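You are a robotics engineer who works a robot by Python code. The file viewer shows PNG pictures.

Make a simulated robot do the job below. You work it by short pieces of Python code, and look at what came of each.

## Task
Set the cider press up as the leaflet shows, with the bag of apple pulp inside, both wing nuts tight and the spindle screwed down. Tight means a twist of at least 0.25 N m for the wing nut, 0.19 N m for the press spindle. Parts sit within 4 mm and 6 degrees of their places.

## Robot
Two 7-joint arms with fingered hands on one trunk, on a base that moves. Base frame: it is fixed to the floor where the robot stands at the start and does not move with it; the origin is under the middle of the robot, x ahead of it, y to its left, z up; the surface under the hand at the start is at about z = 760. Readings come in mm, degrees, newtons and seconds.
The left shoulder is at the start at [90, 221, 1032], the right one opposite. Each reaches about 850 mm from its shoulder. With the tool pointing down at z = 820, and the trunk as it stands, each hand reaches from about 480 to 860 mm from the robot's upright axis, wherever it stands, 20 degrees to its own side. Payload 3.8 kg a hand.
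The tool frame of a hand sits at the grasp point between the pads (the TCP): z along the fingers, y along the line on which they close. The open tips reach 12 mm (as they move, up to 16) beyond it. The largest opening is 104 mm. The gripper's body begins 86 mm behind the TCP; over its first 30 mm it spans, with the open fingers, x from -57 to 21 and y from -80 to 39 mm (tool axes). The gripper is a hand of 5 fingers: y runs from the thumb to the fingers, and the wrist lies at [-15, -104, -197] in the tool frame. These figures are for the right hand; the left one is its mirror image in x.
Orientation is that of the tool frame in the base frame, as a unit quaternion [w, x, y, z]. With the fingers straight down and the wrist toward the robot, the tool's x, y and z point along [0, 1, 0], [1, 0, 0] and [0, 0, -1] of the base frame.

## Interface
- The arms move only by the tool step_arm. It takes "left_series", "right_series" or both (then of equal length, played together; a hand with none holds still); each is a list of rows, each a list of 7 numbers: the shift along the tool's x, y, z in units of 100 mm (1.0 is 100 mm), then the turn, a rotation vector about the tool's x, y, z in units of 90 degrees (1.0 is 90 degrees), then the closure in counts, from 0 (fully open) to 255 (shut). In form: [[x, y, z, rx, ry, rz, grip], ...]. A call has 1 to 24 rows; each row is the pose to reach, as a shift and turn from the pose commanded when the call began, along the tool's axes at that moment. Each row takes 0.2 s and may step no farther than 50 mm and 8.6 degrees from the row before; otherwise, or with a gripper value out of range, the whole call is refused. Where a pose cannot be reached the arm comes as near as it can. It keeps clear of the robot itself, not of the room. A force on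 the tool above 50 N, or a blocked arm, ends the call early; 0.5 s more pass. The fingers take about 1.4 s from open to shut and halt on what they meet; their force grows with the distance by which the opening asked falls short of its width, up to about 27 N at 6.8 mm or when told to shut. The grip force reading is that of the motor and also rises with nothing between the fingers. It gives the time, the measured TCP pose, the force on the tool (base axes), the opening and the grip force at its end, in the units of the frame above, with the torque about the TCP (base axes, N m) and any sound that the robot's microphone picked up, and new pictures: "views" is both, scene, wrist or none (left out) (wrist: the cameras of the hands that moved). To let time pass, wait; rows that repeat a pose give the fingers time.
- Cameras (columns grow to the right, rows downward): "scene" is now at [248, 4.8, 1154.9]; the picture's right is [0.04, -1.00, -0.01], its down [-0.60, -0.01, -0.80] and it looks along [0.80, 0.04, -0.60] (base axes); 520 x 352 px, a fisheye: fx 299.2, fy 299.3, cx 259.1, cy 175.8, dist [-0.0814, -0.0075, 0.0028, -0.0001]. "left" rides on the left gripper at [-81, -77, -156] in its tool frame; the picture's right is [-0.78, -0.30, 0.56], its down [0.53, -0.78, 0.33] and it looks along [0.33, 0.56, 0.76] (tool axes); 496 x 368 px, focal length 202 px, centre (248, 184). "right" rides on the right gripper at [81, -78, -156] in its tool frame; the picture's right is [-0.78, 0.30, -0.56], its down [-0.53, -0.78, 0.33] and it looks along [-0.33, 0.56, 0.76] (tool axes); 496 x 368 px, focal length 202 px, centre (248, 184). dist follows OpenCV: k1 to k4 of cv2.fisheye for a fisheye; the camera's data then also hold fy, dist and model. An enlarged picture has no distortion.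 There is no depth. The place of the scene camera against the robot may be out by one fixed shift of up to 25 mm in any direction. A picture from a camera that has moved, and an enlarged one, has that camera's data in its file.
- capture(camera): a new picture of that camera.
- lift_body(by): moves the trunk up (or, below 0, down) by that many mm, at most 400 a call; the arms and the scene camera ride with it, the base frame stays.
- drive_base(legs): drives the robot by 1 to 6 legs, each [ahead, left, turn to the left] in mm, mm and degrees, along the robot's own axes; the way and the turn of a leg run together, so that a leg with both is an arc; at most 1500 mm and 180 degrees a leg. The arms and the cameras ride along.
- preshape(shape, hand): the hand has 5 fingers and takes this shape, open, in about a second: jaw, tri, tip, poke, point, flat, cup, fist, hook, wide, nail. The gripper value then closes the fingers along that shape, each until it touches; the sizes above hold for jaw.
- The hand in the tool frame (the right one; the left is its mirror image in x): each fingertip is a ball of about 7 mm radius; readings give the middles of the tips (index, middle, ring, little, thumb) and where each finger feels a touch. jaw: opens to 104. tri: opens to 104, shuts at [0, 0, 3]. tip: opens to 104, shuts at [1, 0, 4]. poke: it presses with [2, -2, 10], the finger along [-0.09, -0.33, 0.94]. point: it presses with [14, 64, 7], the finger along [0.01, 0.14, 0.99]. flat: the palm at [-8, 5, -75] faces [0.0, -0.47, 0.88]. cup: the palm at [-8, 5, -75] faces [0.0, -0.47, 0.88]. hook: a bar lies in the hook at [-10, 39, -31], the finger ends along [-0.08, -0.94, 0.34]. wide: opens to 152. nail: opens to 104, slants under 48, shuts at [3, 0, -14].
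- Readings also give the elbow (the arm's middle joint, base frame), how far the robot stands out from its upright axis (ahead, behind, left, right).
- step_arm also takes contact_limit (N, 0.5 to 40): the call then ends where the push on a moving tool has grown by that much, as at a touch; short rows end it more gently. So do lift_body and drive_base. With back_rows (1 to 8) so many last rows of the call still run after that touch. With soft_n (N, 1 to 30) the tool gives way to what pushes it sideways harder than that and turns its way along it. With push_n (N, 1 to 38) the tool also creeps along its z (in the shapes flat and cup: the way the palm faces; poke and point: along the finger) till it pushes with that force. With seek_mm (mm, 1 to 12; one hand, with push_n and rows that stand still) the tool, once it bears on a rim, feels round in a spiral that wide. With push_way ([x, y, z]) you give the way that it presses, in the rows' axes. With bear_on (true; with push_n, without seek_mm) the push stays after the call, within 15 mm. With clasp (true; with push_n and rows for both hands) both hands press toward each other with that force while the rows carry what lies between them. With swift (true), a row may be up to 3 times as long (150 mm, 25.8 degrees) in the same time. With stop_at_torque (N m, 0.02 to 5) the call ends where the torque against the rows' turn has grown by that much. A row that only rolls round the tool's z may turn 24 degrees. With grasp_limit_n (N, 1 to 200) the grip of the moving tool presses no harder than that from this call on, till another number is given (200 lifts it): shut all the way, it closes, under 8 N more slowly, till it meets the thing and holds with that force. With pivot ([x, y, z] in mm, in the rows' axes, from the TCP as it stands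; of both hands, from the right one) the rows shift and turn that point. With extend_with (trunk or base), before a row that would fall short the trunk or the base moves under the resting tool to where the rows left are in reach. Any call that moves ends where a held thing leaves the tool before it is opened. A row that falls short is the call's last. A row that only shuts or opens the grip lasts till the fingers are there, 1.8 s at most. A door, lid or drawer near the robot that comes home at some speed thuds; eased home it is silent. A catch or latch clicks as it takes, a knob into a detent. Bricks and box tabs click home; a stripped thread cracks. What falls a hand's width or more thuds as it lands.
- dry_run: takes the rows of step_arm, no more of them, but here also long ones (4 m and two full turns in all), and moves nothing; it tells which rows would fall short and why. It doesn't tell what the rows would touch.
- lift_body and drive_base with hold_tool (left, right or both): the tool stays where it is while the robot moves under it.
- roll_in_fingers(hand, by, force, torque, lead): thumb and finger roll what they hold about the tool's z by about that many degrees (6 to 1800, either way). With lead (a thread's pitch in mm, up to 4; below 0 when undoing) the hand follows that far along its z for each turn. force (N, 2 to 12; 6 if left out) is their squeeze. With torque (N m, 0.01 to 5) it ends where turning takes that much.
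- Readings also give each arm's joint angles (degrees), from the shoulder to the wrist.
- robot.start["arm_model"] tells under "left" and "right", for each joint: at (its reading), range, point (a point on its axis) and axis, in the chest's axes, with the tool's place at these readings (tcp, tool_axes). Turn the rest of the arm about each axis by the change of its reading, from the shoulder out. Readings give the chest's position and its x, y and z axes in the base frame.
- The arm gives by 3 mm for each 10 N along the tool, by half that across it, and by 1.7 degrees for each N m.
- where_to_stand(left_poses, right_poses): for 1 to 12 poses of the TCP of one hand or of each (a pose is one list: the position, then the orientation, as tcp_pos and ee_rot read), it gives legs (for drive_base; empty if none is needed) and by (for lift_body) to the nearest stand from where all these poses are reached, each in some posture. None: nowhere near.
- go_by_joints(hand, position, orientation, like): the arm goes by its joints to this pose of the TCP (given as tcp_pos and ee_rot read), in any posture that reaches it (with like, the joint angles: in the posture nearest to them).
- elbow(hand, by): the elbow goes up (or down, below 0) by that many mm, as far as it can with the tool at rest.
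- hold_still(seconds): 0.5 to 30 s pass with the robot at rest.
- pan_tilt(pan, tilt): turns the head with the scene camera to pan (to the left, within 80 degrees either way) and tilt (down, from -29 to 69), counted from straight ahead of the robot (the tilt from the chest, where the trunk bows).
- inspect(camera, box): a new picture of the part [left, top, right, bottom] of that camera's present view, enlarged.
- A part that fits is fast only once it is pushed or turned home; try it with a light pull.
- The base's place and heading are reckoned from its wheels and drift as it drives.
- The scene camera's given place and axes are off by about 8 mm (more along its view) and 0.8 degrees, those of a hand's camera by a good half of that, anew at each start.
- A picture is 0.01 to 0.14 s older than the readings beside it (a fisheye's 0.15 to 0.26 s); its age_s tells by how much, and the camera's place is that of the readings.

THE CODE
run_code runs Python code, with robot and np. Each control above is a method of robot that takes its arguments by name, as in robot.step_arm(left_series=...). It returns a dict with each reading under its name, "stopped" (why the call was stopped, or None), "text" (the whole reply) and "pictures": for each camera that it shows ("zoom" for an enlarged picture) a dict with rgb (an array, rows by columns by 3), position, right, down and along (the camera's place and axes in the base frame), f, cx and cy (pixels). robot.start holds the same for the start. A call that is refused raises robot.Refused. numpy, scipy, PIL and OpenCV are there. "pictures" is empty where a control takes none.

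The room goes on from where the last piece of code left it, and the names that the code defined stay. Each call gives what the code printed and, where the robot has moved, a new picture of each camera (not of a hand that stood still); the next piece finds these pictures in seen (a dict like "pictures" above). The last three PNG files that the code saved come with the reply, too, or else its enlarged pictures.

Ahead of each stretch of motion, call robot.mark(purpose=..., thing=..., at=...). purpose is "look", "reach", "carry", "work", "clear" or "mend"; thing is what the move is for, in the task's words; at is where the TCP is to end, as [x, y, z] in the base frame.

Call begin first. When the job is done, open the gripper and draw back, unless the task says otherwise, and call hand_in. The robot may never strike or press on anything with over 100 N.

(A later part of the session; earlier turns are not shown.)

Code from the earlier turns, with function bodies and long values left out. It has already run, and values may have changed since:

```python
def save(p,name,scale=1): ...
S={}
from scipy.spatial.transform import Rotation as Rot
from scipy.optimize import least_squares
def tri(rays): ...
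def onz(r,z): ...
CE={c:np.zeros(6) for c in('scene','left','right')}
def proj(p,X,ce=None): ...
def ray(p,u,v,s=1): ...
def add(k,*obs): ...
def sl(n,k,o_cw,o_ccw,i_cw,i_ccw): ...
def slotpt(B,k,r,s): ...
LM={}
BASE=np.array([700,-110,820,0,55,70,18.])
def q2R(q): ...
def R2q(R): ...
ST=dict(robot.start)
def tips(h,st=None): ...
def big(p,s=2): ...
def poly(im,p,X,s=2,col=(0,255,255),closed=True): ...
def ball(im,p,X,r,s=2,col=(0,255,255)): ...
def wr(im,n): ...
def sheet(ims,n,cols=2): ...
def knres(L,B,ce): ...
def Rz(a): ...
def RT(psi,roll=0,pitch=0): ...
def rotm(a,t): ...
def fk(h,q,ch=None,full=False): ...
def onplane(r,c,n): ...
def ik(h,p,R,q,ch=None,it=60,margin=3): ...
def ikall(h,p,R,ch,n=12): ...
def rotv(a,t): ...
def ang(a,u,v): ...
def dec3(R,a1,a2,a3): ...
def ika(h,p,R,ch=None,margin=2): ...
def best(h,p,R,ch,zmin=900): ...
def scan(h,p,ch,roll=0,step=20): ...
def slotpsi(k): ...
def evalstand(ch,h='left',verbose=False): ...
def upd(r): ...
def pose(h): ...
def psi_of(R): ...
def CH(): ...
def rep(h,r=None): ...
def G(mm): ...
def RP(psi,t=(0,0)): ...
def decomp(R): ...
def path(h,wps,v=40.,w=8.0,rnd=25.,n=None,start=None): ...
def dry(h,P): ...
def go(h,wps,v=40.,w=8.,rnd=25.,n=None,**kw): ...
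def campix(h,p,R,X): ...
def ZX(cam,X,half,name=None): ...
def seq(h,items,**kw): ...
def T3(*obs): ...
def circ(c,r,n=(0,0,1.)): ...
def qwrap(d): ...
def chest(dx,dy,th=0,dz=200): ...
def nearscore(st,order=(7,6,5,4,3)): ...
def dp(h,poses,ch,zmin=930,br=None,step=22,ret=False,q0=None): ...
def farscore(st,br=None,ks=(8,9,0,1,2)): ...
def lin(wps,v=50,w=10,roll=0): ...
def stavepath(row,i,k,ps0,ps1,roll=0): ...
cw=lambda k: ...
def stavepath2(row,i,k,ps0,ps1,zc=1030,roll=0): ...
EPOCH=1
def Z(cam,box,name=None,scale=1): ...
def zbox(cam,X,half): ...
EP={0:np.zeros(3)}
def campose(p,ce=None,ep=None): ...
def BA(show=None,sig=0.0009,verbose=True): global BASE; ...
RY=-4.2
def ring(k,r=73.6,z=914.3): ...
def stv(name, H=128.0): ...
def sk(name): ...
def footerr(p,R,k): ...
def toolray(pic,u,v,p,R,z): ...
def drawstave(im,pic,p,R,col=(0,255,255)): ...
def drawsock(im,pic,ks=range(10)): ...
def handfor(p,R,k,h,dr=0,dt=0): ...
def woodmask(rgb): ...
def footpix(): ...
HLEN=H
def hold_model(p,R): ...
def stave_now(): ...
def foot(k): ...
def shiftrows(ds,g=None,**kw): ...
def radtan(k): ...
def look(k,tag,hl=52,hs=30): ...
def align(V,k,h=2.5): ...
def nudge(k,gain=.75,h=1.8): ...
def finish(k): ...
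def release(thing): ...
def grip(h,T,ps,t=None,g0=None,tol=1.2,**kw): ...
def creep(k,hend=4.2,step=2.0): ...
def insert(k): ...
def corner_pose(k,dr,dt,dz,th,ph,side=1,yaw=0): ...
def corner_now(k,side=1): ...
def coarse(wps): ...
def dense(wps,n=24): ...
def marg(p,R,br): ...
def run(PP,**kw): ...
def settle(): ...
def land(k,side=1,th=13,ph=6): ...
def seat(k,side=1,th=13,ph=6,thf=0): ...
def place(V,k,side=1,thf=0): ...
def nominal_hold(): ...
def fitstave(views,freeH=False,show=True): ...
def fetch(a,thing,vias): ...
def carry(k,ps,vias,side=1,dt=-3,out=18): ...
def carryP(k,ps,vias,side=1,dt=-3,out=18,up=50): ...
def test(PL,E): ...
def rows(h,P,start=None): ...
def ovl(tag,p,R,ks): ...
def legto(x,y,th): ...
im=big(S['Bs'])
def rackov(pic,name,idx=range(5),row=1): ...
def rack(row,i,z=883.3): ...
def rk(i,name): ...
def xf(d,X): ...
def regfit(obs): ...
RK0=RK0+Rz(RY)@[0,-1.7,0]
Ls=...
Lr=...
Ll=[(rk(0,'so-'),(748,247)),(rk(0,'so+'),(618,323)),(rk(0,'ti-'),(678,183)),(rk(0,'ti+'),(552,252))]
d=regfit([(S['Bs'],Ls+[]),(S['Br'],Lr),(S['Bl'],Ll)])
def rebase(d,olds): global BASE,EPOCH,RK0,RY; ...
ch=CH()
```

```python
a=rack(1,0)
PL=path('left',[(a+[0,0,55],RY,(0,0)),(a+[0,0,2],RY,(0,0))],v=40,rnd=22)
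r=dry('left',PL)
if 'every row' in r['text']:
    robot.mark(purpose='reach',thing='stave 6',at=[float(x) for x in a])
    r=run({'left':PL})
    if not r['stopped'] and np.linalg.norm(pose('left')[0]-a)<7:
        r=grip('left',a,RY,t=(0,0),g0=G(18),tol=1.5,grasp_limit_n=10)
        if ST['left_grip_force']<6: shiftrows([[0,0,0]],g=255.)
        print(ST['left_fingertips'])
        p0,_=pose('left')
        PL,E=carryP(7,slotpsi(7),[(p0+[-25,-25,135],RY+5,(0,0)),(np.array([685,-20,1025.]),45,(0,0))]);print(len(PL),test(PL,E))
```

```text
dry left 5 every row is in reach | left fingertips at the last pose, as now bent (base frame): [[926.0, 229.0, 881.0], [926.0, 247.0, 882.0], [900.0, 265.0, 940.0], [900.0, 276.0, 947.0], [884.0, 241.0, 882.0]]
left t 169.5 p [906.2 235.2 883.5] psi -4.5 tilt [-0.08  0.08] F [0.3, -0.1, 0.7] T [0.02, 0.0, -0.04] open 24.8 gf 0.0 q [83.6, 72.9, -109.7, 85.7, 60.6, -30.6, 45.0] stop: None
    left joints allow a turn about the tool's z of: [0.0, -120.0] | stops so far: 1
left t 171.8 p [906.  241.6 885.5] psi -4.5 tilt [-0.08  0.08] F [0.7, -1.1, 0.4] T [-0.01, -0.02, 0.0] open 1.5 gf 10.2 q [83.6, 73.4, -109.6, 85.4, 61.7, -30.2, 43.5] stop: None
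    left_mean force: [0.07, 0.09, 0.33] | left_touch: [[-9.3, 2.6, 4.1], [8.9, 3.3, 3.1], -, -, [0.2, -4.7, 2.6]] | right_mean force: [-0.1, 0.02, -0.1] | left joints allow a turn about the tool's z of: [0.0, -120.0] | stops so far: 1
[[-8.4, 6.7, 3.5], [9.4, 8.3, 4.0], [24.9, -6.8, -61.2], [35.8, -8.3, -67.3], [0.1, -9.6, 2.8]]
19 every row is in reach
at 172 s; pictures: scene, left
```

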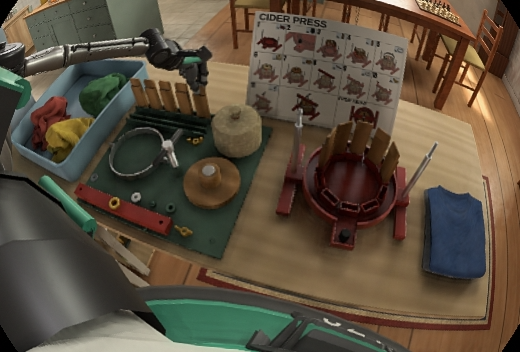

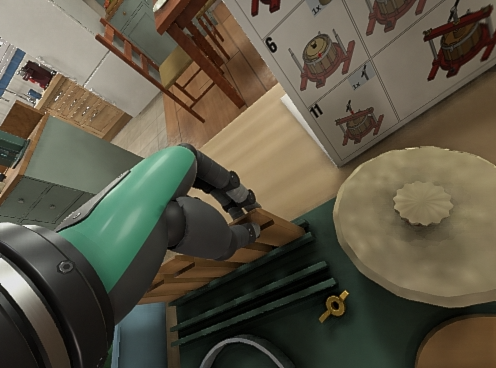

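```python
robot.mark(purpose='carry',thing='stave 6',at=[float(x) for x in ring(7)])
r=run({'left':PL});settle();look(7,'k7')
def pred(tag,k):
    p,R=stave_now()
    for n in 'ls':
        pic=S[tag+n];f=lambda X:tuple(int(round(x)) for x in proj(pic,X)*2)
        print(n,{a:f(p+R@stv(a,HLEN)) for a in ['bo-','bo+','bi-','bi+','so-','so+','ti-','ti+']})
        print('  ',{str(j%10)+a:f(sk(str(j%10)+a)) for j in (k-1,k,k+1) for a in ['i+','i-','o-','o+']})
pred('k7',7)
```

```text
left t 176.1 p [ 731.1 -201.8  948.1] psi 69.2 tilt [10.06 -5.  ] F [-0.6, 0.1, -0.7] T [0.03, 0.01, 0.01] open 0.0 gf 10.0 q [90.7, 5.4, -105.2, 79.3, 77.6, -98.4, 161.2] stop: None
    left_touch: [[-9.1, 2.3, 3.5], [9.7, 3.0, 4.4], -, -, [-0.4, -4.5, 3.4]] | left joints allow a turn about the tool's z of: [360.0, -20.0] | stops so far: 1
l {'bo-': (677, 371), 'bo+': (453, 479), 'bi-': (638, 289), 'bi+': (422, 399), 'so-': (323, 209), 'so+': (42, 366), 'ti-': (132, 43), 'ti+': (-123, 202)}
   {'6i+': (420, 385), '6i-': (170, 329), '6o-': (151, 440), '6o+': (403, 504), '7i+': (682, 261), '7i-': (432, 384), '7o-': (486, 496), '7o+': (745, 376), '8i+': (816, -5), '8i-': (692, 252), '8o-': (809, 313), '8o+': (936, 47)}
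s {'bo-': (508, 554), 'bo+': (421, 737), 'bi-': (427, 528), 'bi+': (339, 709), 'so-': (580, 152), 'so+': (482, 352), 'ti-': (500, 16), 'ti+': (408, 196)}
   {'6i+': (285, 755), '6i-': (49, 843), '6o-': (112, 939), '6o+': (351, 849), '7i+': (387, 555), '7i-': (293, 748), '7o-': (404, 802), '7o+': (496, 605), '8i+': (313, 333), '8i-': (387, 546), '8o-': (497, 540), '8o+': (418, 328)}
at 177 s; pictures: scene, left, a.png, b.png
```

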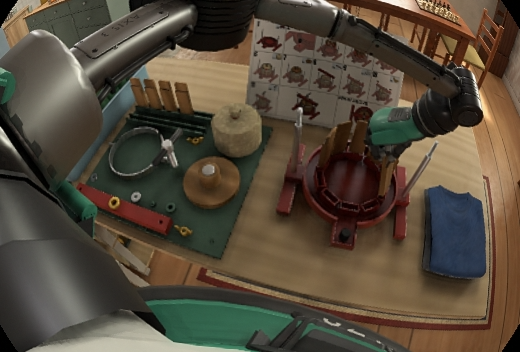

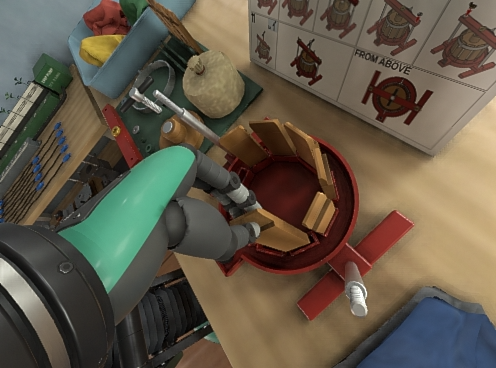

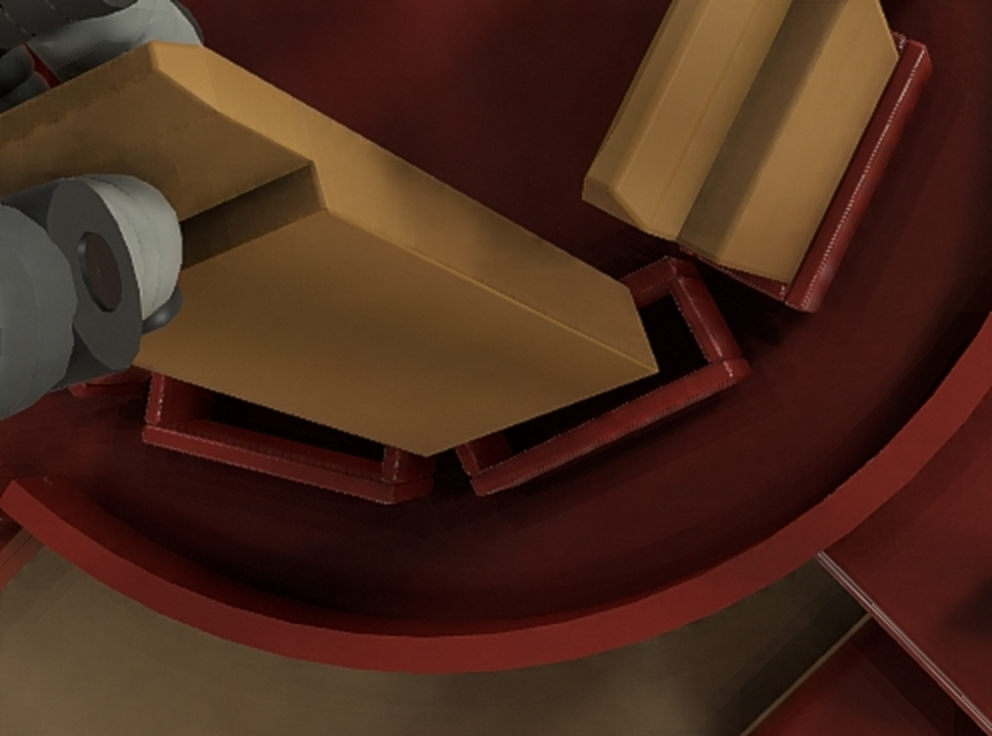

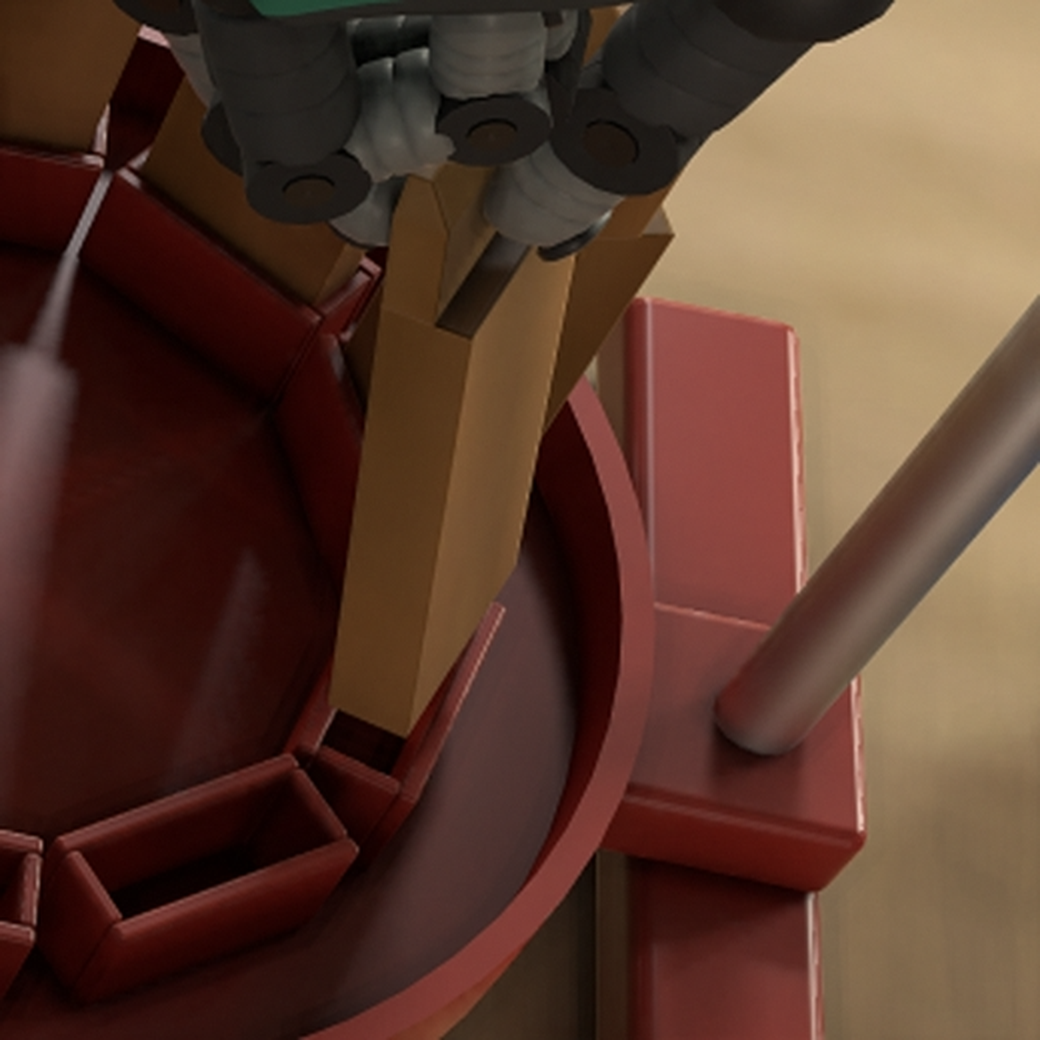

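```python
V=[(S['k7l'],{'bo-':(658,372),'bo+':(429,457),'bi-':(630,288),'so-':(327,209),'ti-':(152,41)},{'7i+':(673,258),'7o+':(737,374),'7o-':(479,495),'6o+':(393,502),'6o-':(143,441),'8o-':(803,309),'8o+':(928,45)}),
   (S['k7s'],{'bo+':(408,737),'bi+':(331,708),'bo-':(517,563),'so+':(471,337),'ti+':(407,178)},{'6i+':(292,754),'6i-':(55,843),'6o-':(117,936),'6o+':(357,848),'7o-':(412,802),'7o+':(504,605)})]
p,R,H=fitstave(V);hold_model(p,R);print(corner_now(7))
```

```text
stave in tool: off [-1.89 -2.33  2.39] rot [2.66 0.13 4.74] rms 0.86 max 2.2
[-2.27 -1.48 10.54]
at 177 s; pictures: none, as the robot has not moved
```

```python
ok=place(V,7);print(ok)
if ok: look(7,'k7b',hl=60,hs=40);print(stave_now()[0],decomp(stave_now()[1]))
```

```text
stave in tool: off [-1.89 -2.33  2.39] rot [2.66 0.13 4.74] rms 0.86 max 2.2
corner [-2.27 -1.48 10.54]
left t 178.5 p [ 730.7 -209.4  936.7] psi 73.0 tilt [10.75 -4.97] F [0.4, -0.4, -0.3] T [0.0, -0.01, 0.02] open 1.9 gf 10.1 q [88.8, 3.7, -104.8, 75.8, 77.8, -98.3, 163.6] stop: stopped in row 7 (left hand): the force on the tool changed by as much as was asked; the commanded pose now lies on the row's line, as far along as the tool got
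    left_touch: [[-8.9, 1.6, 3.8], [9.0, 2.4, 2.8], -, -, [0.1, -4.9, 2.9]] | left joints allow a turn about the tool's z of: [360.0, -20.0] | stops so far: 1 | stopped in row 7 (left hand): the force on the tool changed by as much as was asked; the commanded pose now lies on the row's line, as far along as the tool got
corner [ 6.96  2.58 -0.37]
False
at 179 s; pictures: scene, left
```

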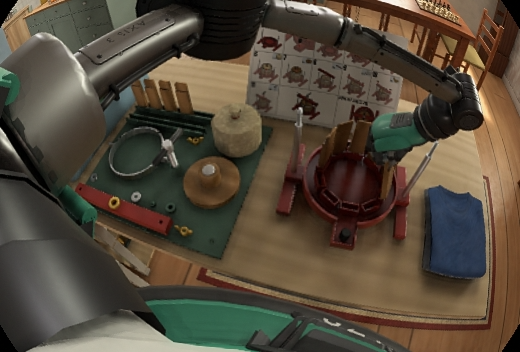

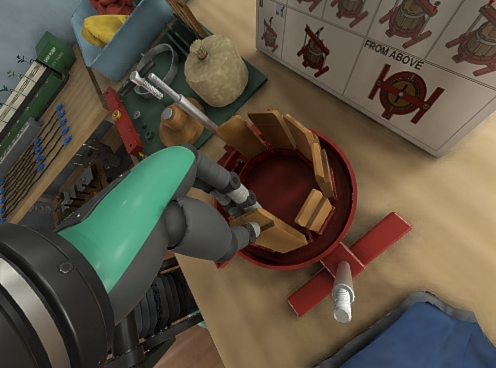

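```python
look(7,'k7b');pred('k7b',7)
```

```text
l {'bo-': (743, 423), 'bo+': (511, 510), 'bi-': (711, 339), 'bi+': (487, 428), 'so-': (409, 261), 'so+': (118, 390), 'ti-': (231, 89), 'ti+': (-34, 223)}
   {'6i+': (425, 381), '6i-': (178, 311), '6o-': (153, 421), '6o+': (400, 499), '7i+': (697, 272), '7i-': (437, 381), '7o-': (483, 497), '7o+': (752, 391), '8i+': (851, 9), '8i-': (707, 264), '8o-': (821, 331), '8o+': (970, 69)}
s {'bo-': (532, 597), 'bo+': (443, 776), 'bi-': (453, 570), 'bi+': (363, 747), 'so-': (608, 204), 'so+': (508, 400), 'ti-': (531, 70), 'ti+': (437, 246)}
   {'6i+': (284, 754), '6i-': (47, 842), '6o-': (110, 938), '6o+': (350, 848), '7i+': (386, 554), '7i-': (291, 748), '7o-': (403, 801), '7o+': (494, 605), '8i+': (312, 332), '8i-': (386, 545), '8o-': (495, 539), '8o+': (417, 327)}
at 179 s; pictures: a.png, b.png
```

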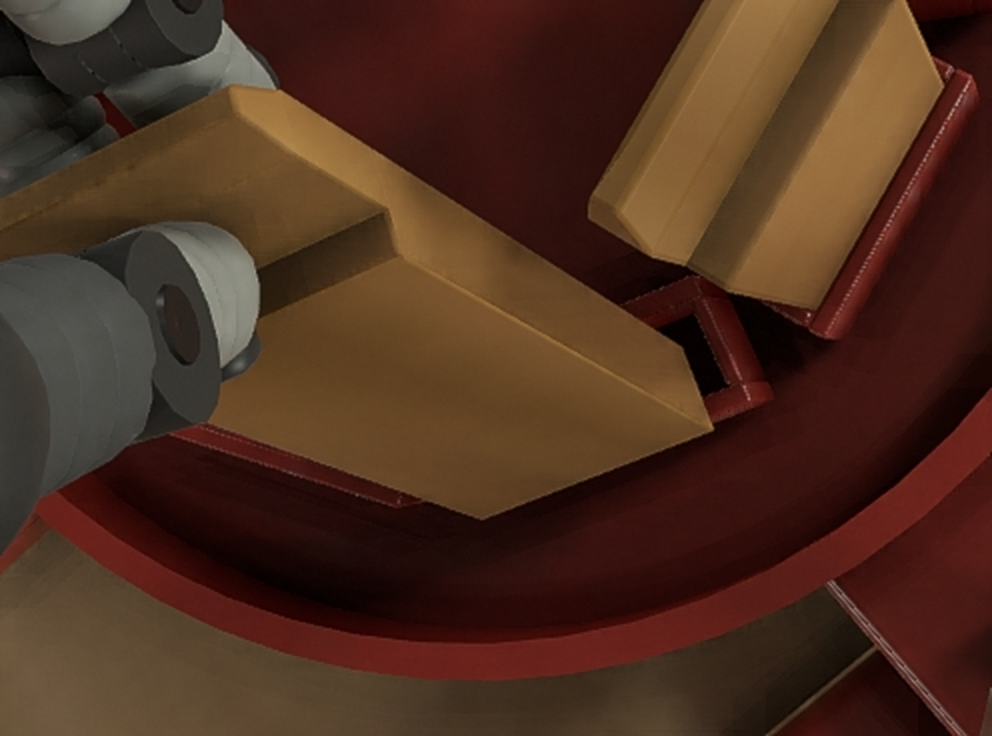

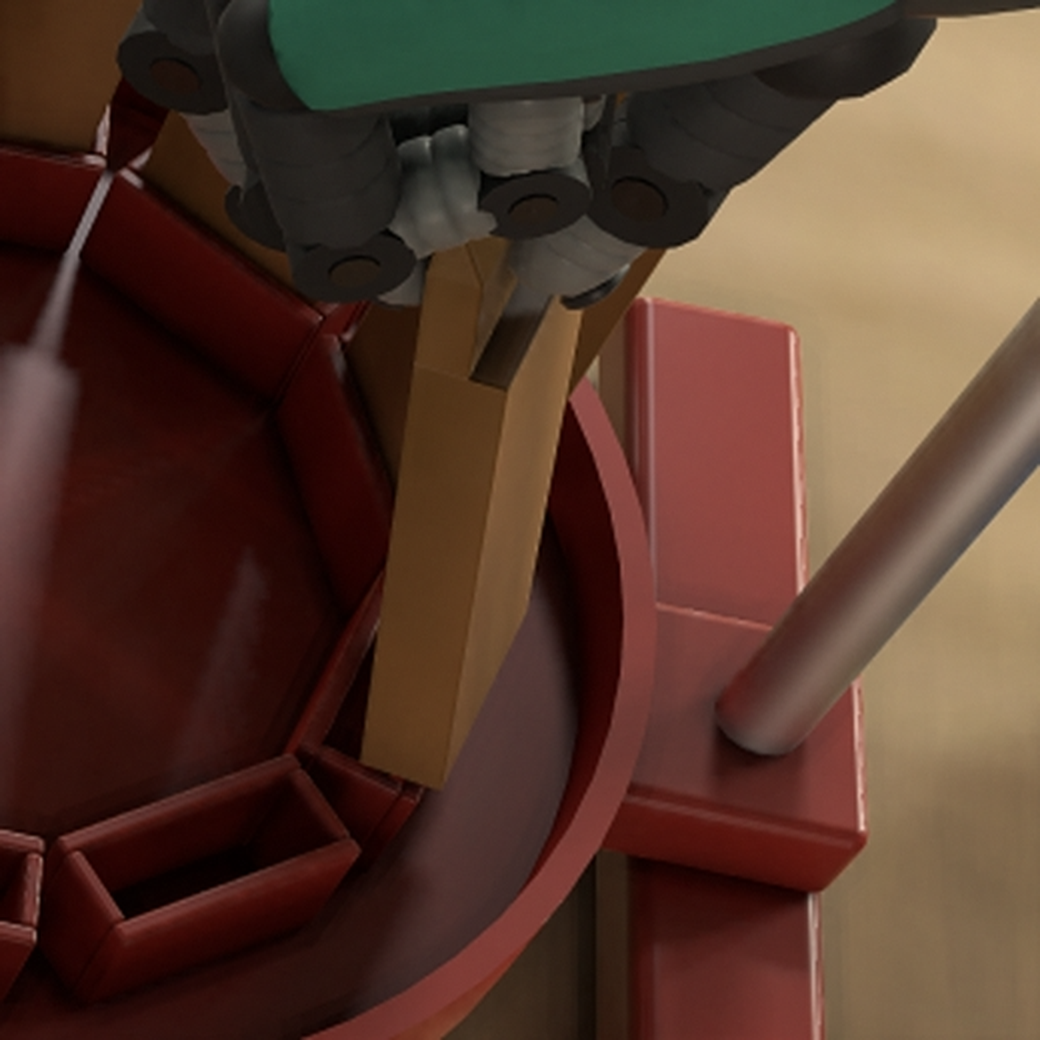

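```python
V=[(S['k7bl'],{'bo-':(713,431),'bo+':(485,519),'bi-':(683,347),'so-':(401,256),'ti-':(232,85)},{'7i+':(698,278),'7o+':(757,400),'6o+':(402,506),'8o-':(822,337),'8o+':(972,77)}),
   (S['k7bs'],{'bo+':(443,789),'bi+':(362,765),'bo-':(528,608),'so+':(505,391)},{'6i+':(292,754),'6i-':(55,843),'6o-':(117,936),'6o+':(357,848),'7o-':(412,802)})]
p,R,H=fitstave(V);hold_model(p,R);print(corner_now(7),decomp(R),slotpsi(7))
```

```text
stave in tool: off [-1.76 -0.97  1.46] rot [2.91 2.04 3.76] rms 0.80 max 2.1
[ 6.24 -1.48  0.73] (np.float64(69.37383032714305), array([13.38, -3.73])) 69.97854733186492
at 179 s; pictures: none, as the robot has not moved
```

```python
def reland(k,side=1,th=13,ph=6,dr=4,dt=4.2):
    c=corner_now(k,side);zt=max(c[2],0)+2.2
    L=[((c[0]*2+dr)/3,(c[1]*2+dt)/3,zt),(dr,dt,zt),(dr,dt,zt-1.5)]+[(dr,dt,z) for z in np.arange(zt-3.5,-8,-2.)]
    r=run({'left':[corner_pose(k,*x,th,ph,side,-.7) for x in L]},contact_limit=2.2);c=corner_now(k,side);print('corner',c);return c
robot.mark(purpose='mend',thing='stave 6',at=[float(x) for x in ring(7)])
c=reland(7)
ok=False
if -8<c[2]<-.8 and abs(c[0]-4)<3.2 and abs(c[1]-4)<3.2:
    robot.mark(purpose='carry',thing='stave 6',at=[float(x) for x in ring(7)]);ok=seat(7)
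print(ok);look(7,'k7c',hl=60,hs=40);print(stave_now()[0],decomp(stave_now()[1]))
```

```text
left t 180.3 p [ 730.4 -208.3  935.8] psi 72.0 tilt [10.56 -7.48] F [0.0, 0.4, 1.2] T [0.01, 0.01, 0.03] open 2.3 gf 9.9 q [88.9, 4.6, -105.4, 78.4, 75.6, -97.4, 165.8] stop: stopped in row 7 (left hand): the force on the tool changed by as much as was asked; the commanded pose now lies on the row's line, as far along as the tool got
    left_touch: [[-8.7, 2.0, 3.3], [8.3, 2.8, 4.0], -, -, [0.1, -4.9, 3.1]] | left joints allow a turn about the tool's z of: [360.0, -20.0] | stops so far: 1 | stopped in row 7 (left hand): the force on the tool changed by as much as was asked; the commanded pose now lies on the row's line, as far along as the tool got
corner [ 4.69  2.47 -0.57]
False
[ 731.88 -210.02  934.78] (np.float64(68.59654848149701), array([13.04, -6.21]))
at 180 s; pictures: scene, a.png, b.png
```

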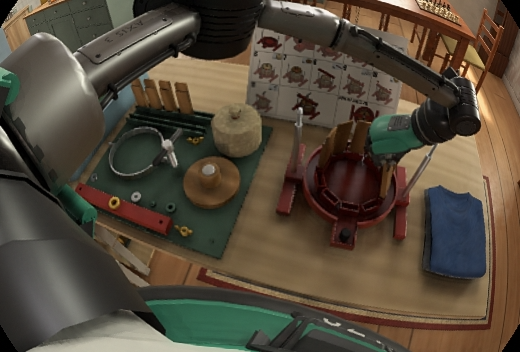

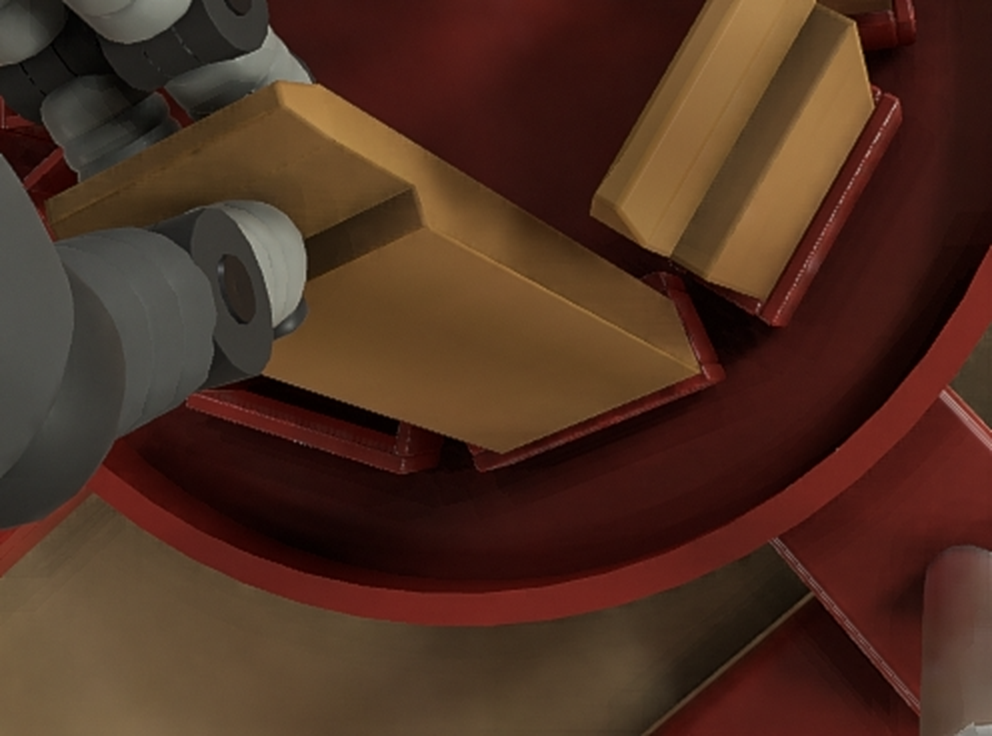

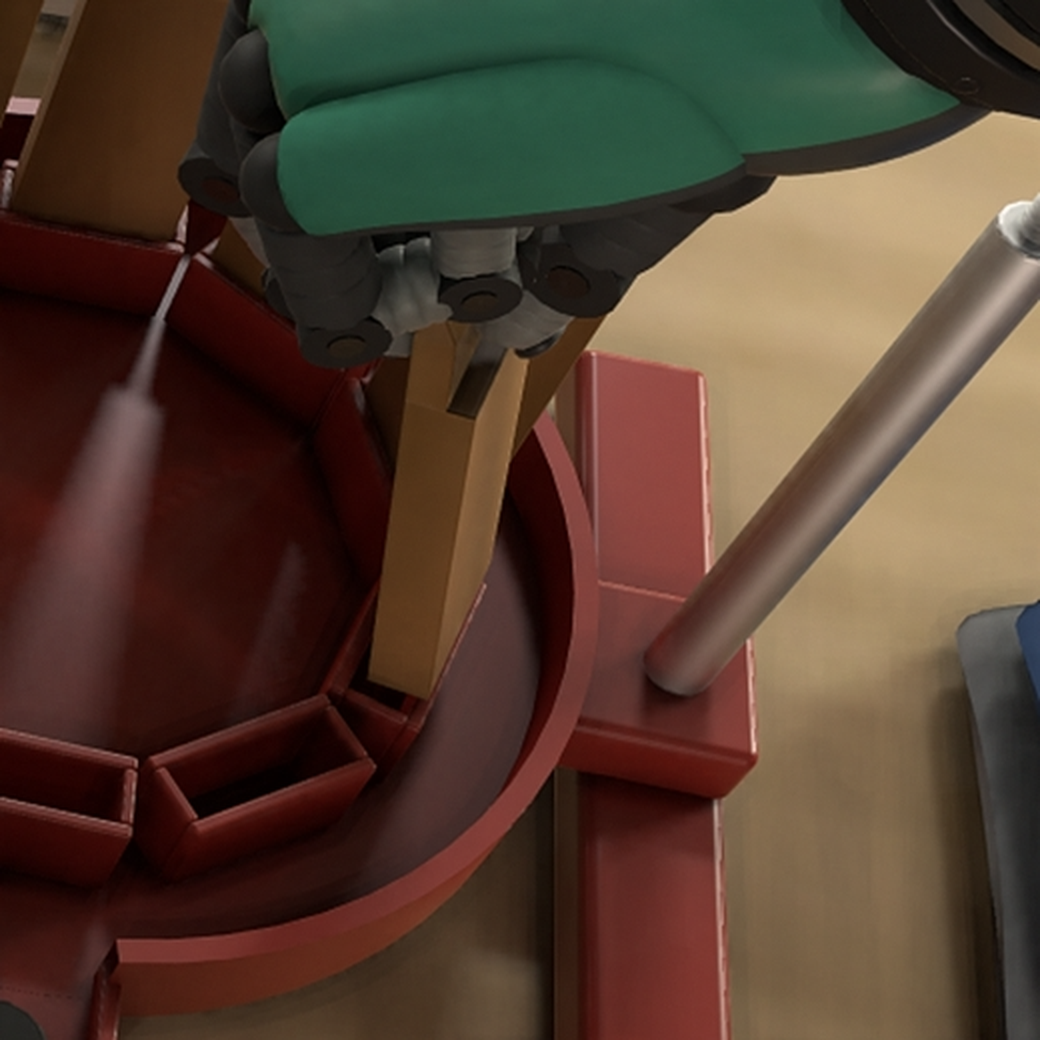

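```python
robot.mark(purpose='carry',thing='stave 6',at=[float(x) for x in ring(7)]);ok=seat(7)
print(ok);look(7,'k7c',hl=60,hs=40);print(stave_now()[0],decomp(stave_now()[1]))
```

```text
left t 183.5 p [ 732.4 -233.6  916. ] psi 73.6 tilt [-2.9  -2.48] F [-0.7, -0.1, 1.1] T [-0.01, -0.01, 0.02] open 2.3 gf 9.4 q [78.7, -15.1, -101.9, 46.5, 65.6, -109.6, 152.1] stop: stopped in row 10 (left hand): the force on the tool changed by as much as was asked; the commanded pose now lies on the row's line, as far along as the tool got
    left_touch: [[-7.5, 1.9, 3.6], [10.9, 3.4, 4.2], -, -, [0.3, -5.3, 3.0]] | left joints allow a turn about the tool's z of: [140.0, -10.0] | stops so far: 1 | stopped in row 10 (left hand): the force on the tool changed by as much as was asked; the commanded pose now lies on the row's line, as far along as the tool got
corner [  1.85   1.96 -21.71]
True
[ 733.89 -234.97  914.57] (np.float64(69.7731890402898), array([-0.09, -0.34]))
at 183 s; pictures: scene, left, a.png, b.png
```

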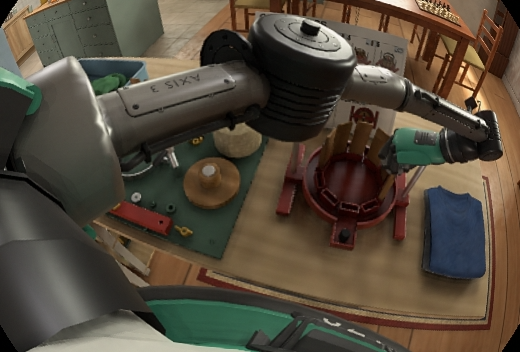

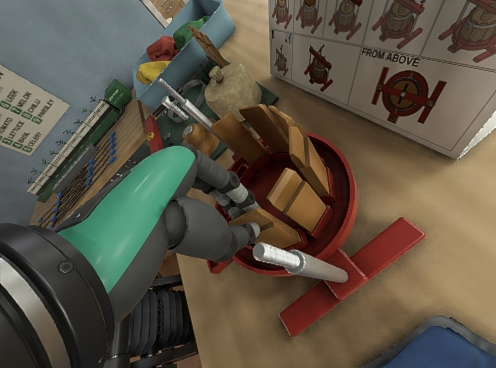

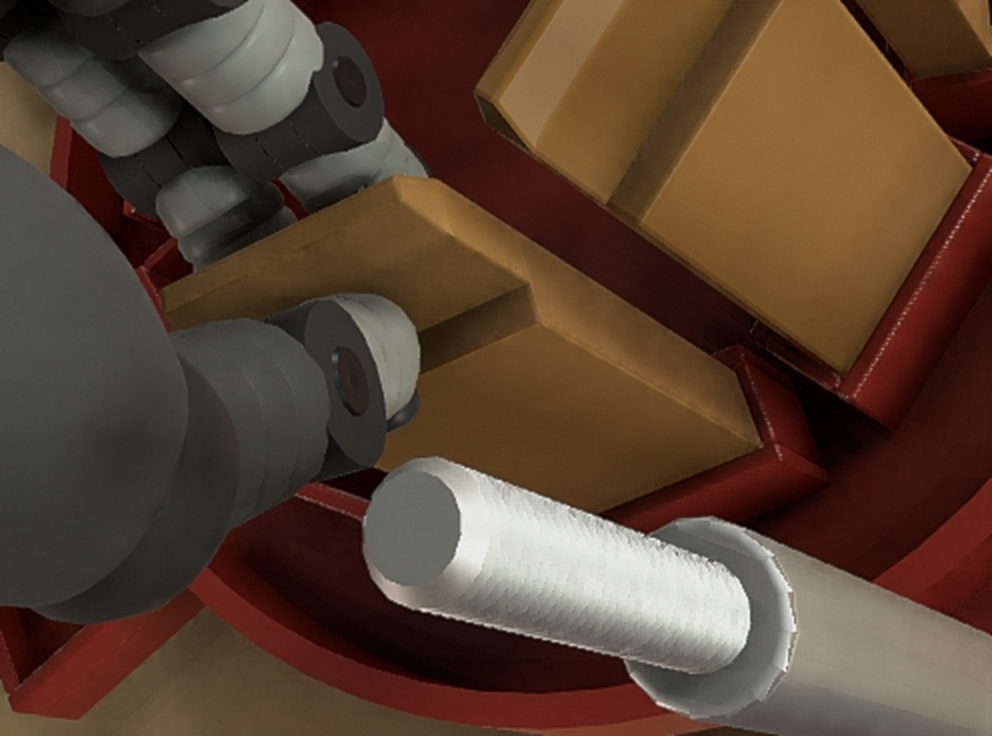

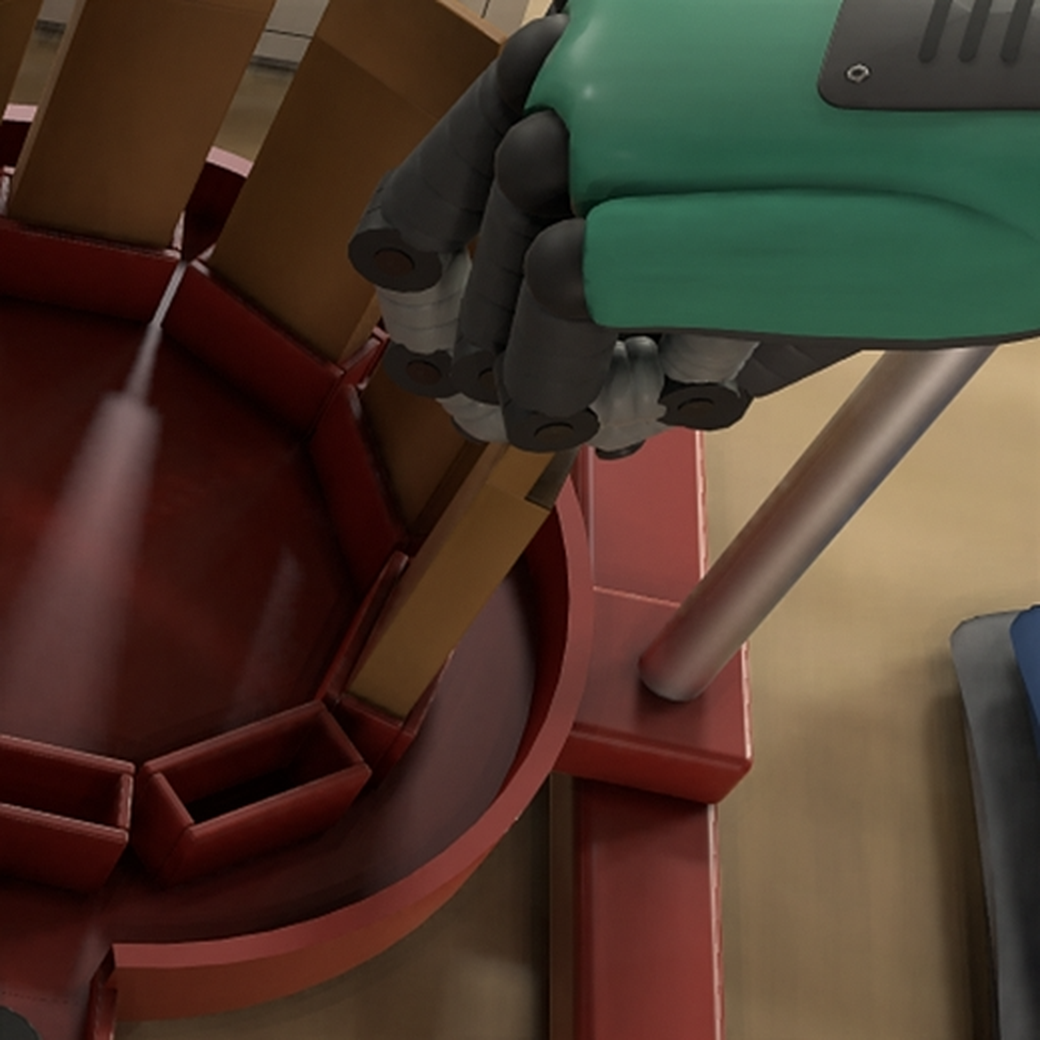

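```python
release('stave 6')
a=rack(1,1)
ok=fetch(a,'stave 7',[(np.array([790,-100,1025.]),45,(0,0)),(np.array([860,130,1015.]),15,(0,0))])
if ok:
    p0,_=pose('left')
    PL,E=carryP(6,slotpsi(6),[(p0+[-25,-25,135],RY+3,(0,0)),(np.array([680,-20,1020.]),22,(0,0))],dt=2);print(len(PL),test(PL,E))
```

```text
left t 185.2 p [ 732.3 -233.9  915.7] psi 73.6 tilt [-2.9  -2.48] F [0.3, -0.1, 0.4] T [-0.03, -0.01, -0.03] open 24.9 gf 0.0 q [78.7, -15.2, -102.0, 46.3, 65.6, -109.5, 152.0] stop: None
    left_mean force: [-0.28, 0.12, 0.2] | right_mean force: [0.37, 0.07, -0.09] | left joints allow a turn about the tool's z of: [140.0, -10.0] | stops so far: 1
dry left 17 every row is in reach | left fingertips at the last pose, as now bent (base frame): [[927.0, 286.0, 882.0], [928.0, 303.0, 882.0], [903.0, 321.0, 942.0], [904.0, 333.0, 949.0], [887.0, 297.0, 883.0]]
left t 189.2 p [908.2 294.7 886.7] psi -4.1 tilt [ 0.32 -0.01] F [-0.5, 0.3, 1.2] T [0.0, 0.01, -0.01] open 24.9 gf 0.1 q [85.5, 75.2, -113.3, 78.9, 75.3, -26.0, 28.5] stop: None
    left joints allow a turn about the tool's z of: [0.0, -120.0] | stops so far: 1
left t 191.4 p [909.9 295.2 882.9] psi -4.5 tilt [-0.23  0.25] F [0.0, 0.3, 0.2] T [-0.02, -0.02, 0.02] open 4.4 gf 9.6 q [84.8, 74.8, -113.4, 78.6, 74.4, -24.8, 29.2] stop: None
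    left_mean force: [0.05, 0.12, 0.03] | left_touch: [[-9.5, 3.3, 4.1], [9.0, 4.2, 4.1], -, -, [0.1, -2.4, 2.0]] | right_mean force: [0.16, -0.16, 0.0] | left joints allow a turn about the tool's z of: [0.0, -120.0] | stops so far: 1
[[-9.0, 10.1, 3.8], [9.1, 9.1, 4.2], [24.8, -6.8, -59.9], [36.5, -7.5, -65.8], [-0.1, -9.5, 1.5]]
19 every row is in reach
at 191 s; pictures: scene, left
```

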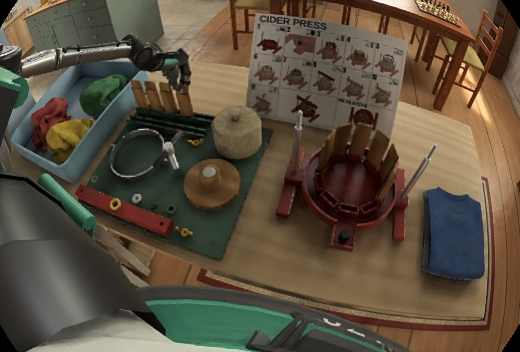

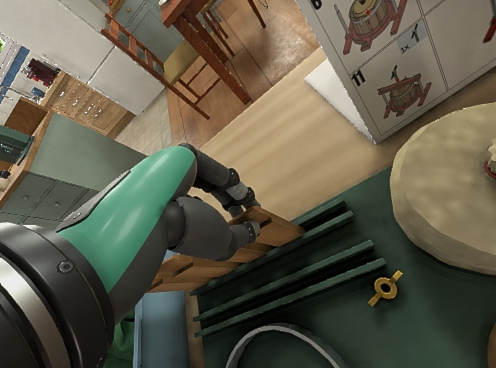

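```python
p0,_=pose('left')
PL,E=carryP(6,slotpsi(6),[(p0+[-25,-25,135],RY+3,(0,0)),(np.array([680,-20,1020.]),22,(0,0))],dt=1)
robot.mark(purpose='carry',thing='stave 7',at=[float(x) for x in ring(6)])
r=run({'left':PL});settle();look(6,'k6');pred('k6',6)
```

```text
left t 195.7 p [ 713.7 -186.4  948.1] psi 33.0 tilt [ 9.85 -5.21] F [0.3, -0.5, 0.6] T [0.02, 0.01, 0.0] open 3.8 gf 10.2 q [86.7, 18.2, -101.2, 99.3, 59.4, -93.1, 134.4] stop: None
    left_touch: [[-9.4, 4.5, 3.4], [8.9, 2.9, 4.3], -, -, [0.8, -3.1, 2.3]] | left joints allow a turn about the tool's z of: [100.0, -60.0] | stops so far: 1
l {'bo-': (738, 389), 'bo+': (514, 498), 'bi-': (700, 308), 'bi+': (484, 418), 'so-': (382, 231), 'so+': (102, 388), 'ti-': (190, 66), 'ti+': (-64, 225)}
   {'5i+': (430, 389), '5i-': (186, 335), '5o-': (167, 445), '5o+': (412, 506), '6i+': (685, 267), '6i-': (441, 388), '6o-': (493, 499), '6o+': (746, 379), '7i+': (817, 4), '7i-': (694, 258), '7o-': (808, 317), '7o+': (934, 55)}
s {'bo-': (601, 624), 'bo+': (385, 715), 'bi-': (550, 568), 'bi+': (337, 658), 'so-': (686, 157), 'so+': (441, 257), 'ti-': (637, -33), 'ti+': (414, 57)}
   {'5i+': (227, 674), '5i-': (-49, 614), '5o-': (-63, 712), '5o+': (219, 774), '6i+': (475, 586), '6i-': (240, 674), '6o-': (303, 770), '6o+': (541, 680), '7i+': (577, 387), '7i-': (483, 580), '7o-': (594, 633), '7o+': (685, 437)}
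at 196 s; pictures: scene, left, a.png, b.png
```

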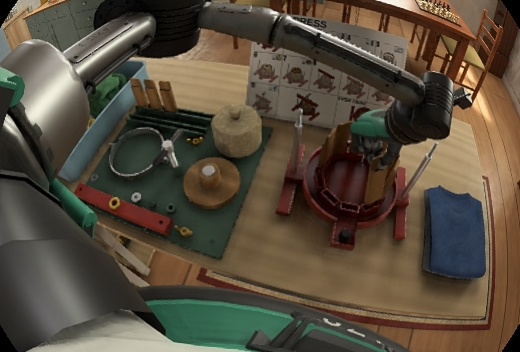

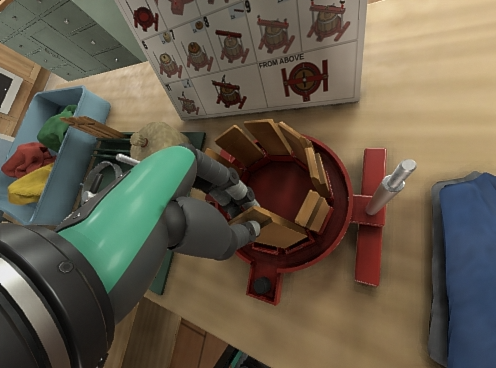

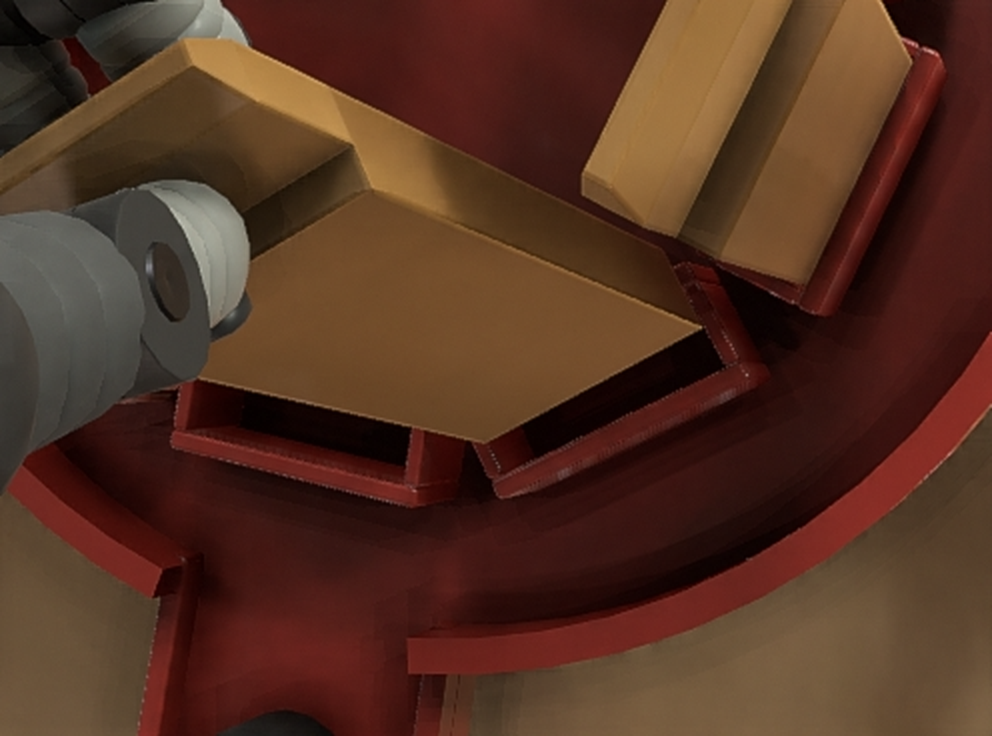

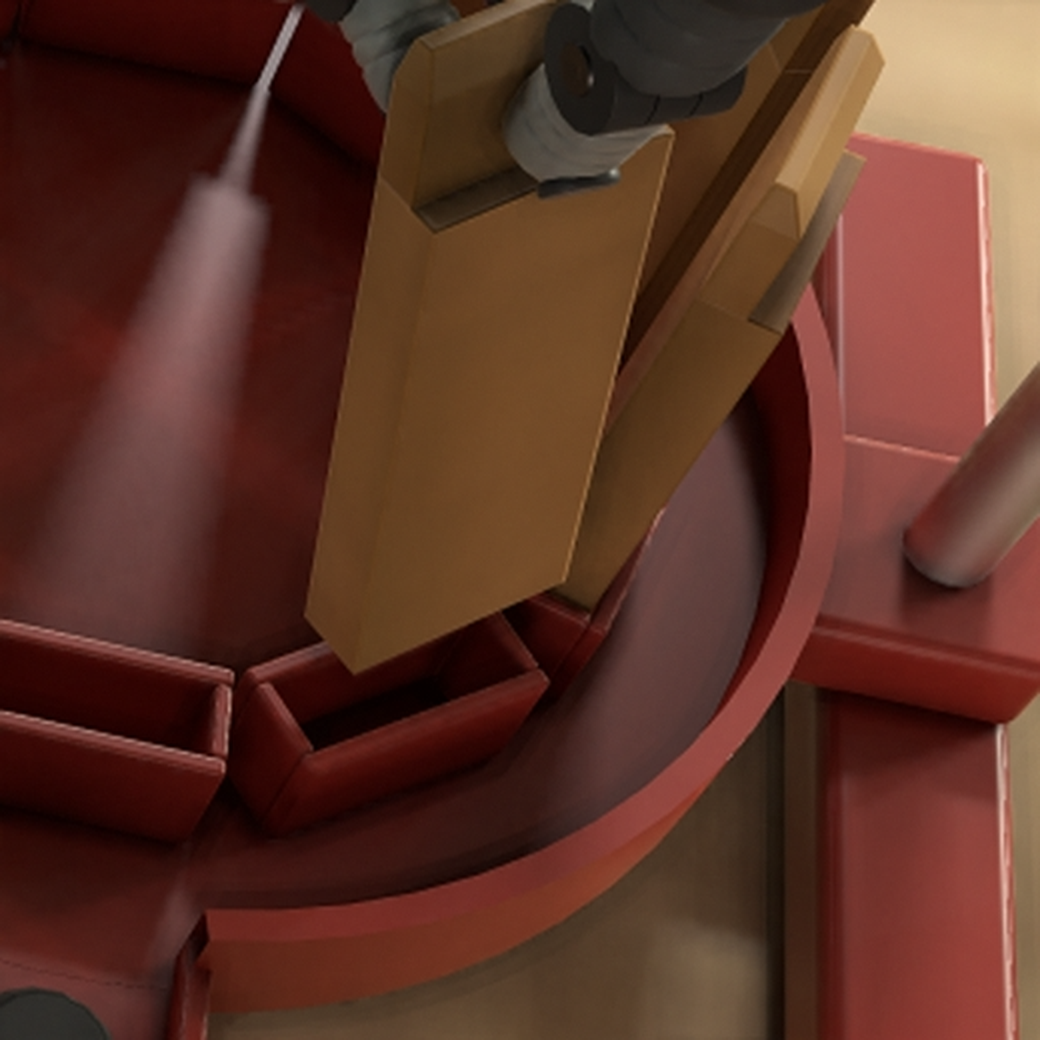

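```python
def land(k,side=1,th=13,ph=6,dr=3.6,dt=4.5):
    c0=corner_now(k,side);print('corner',c0)
    zs=[z for z in np.arange(c0[2]-2.5,-8,-2.2)];n=max(2,sum(z>2.5 for z in zs))
    p0,R0_=pose('left');PL=[]
    for i,z in enumerate(zs):
        f=min(1,(i+1)/n);A=corner_pose(k,dr,dt,z,th,ph,side,-.7);B0=corner_pose(k,dr,dt,c0[2],th,ph,side,-.7)
        PL.append((A[0]+(1-f)*(p0-B0[0]),R0_@Rot.from_rotvec(f*Rot.from_matrix(R0_.T@A[1]).as_rotvec()).as_matrix(),255.,A[3]))
    r=run({'left':PL},contact_limit=2);c=corner_now(k,side);print('corner',c);return c
def place(V,k,side=1,thf=0,ph=6):
    p,R,H=fitstave(V);hold_model(p,R);c=land(k,side,ph=ph)
    if -8<c[2]<-.8 and abs(c[0]-4)<3.2 and abs(c[1]-4)<3.2: return seat(k,side,ph=ph,thf=thf)
    return False
V=[(S['k6l'],{'bo-':(704,326),'bo+':(485,442),'bi-':(663,248),'so-':(370,189),'ti-':(186,39)},{'6i+':(688,263),'6o+':(753,376),'6o-':(499,496),'5o+':(415,505),'5o-':(171,444),'7o-':(813,314),'7o+':(940,52)}),
   (S['k6s'],{'bo-':(565,581),'bo+':(357,674),'bi+':(305,614),'so-':(672,133),'so+':(436,233),'ti+':(414,41)},{'5i+':(234,673),'5o+':(225,772),'6i-':(246,673),'6o-':(309,768),'6o+':(548,679)})]
ok=place(V,6);print(ok);look(6,'k6b',hl=60,hs=40);print(stave_now()[0],decomp(stave_now()[1]))
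```

```text
stave in tool: off [ 0.07 -0.28  0.94] rot [-0.06 -0.35 -1.74] rms 0.77 max 2.2
corner [-2.51  3.97 11.22]
left t 198.4 p [ 710.9 -184.8  935. ] psi 30.1 tilt [13.03 -5.91] F [0.5, 0.1, -0.2] T [0.02, -0.01, 0.02] open 4.1 gf 10.2 q [84.9, 20.5, -101.0, 99.9, 58.5, -88.8, 131.5] stop: stopped in row 8 (left hand): the force on the tool changed by as much as was asked; the commanded pose now lies on the row's line, as far along as the tool got
    left_touch: [[-8.4, 3.4, 4.0], [7.9, 4.6, 3.7], -, -, [0.0, -3.2, 3.6]] | left joints allow a turn about the tool's z of: [100.0, -70.0] | stops so far: 1 | stopped in row 8 (left hand): the force on the tool changed by as much as was asked; the commanded pose now lies on the row's line, as far along as the tool got
corner [ 4.61  1.57 -1.1 ]
left t 201.7 p [ 699.7 -206.3  913.8] psi 32.4 tilt [0.21 0.15] F [0.3, 0.2, 0.8] T [0.03, 0.0, 0.01] open 4.1 gf 9.8 q [83.2, 5.8, -105.6, 89.5, 54.7, -99.9, 135.3] stop: stopped in row 11 (left hand): the force on the tool changed by as much as was asked; the commanded pose now lies on the row's line, as far along as the tool got
    left_touch: [[-9.3, 3.8, 4.0], [9.2, 2.4, 3.8], -, -, [-0.3, -2.9, 2.8]] | left joints allow a turn about the tool's z of: [110.0, -60.0] | stops so far: 1 | stopped in row 11 (left hand): the force on the tool changed by as much as was asked; the commanded pose now lies on the row's line, as far along as the tool got
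corner [  0.43   2.67 -23.38]
True
[ 699.42 -206.39  912.86] (np.float64(34.0947012860435), array([ 0.15, -0.2 ]))
at 202 s; pictures: scene, left, a.png, b.png
```

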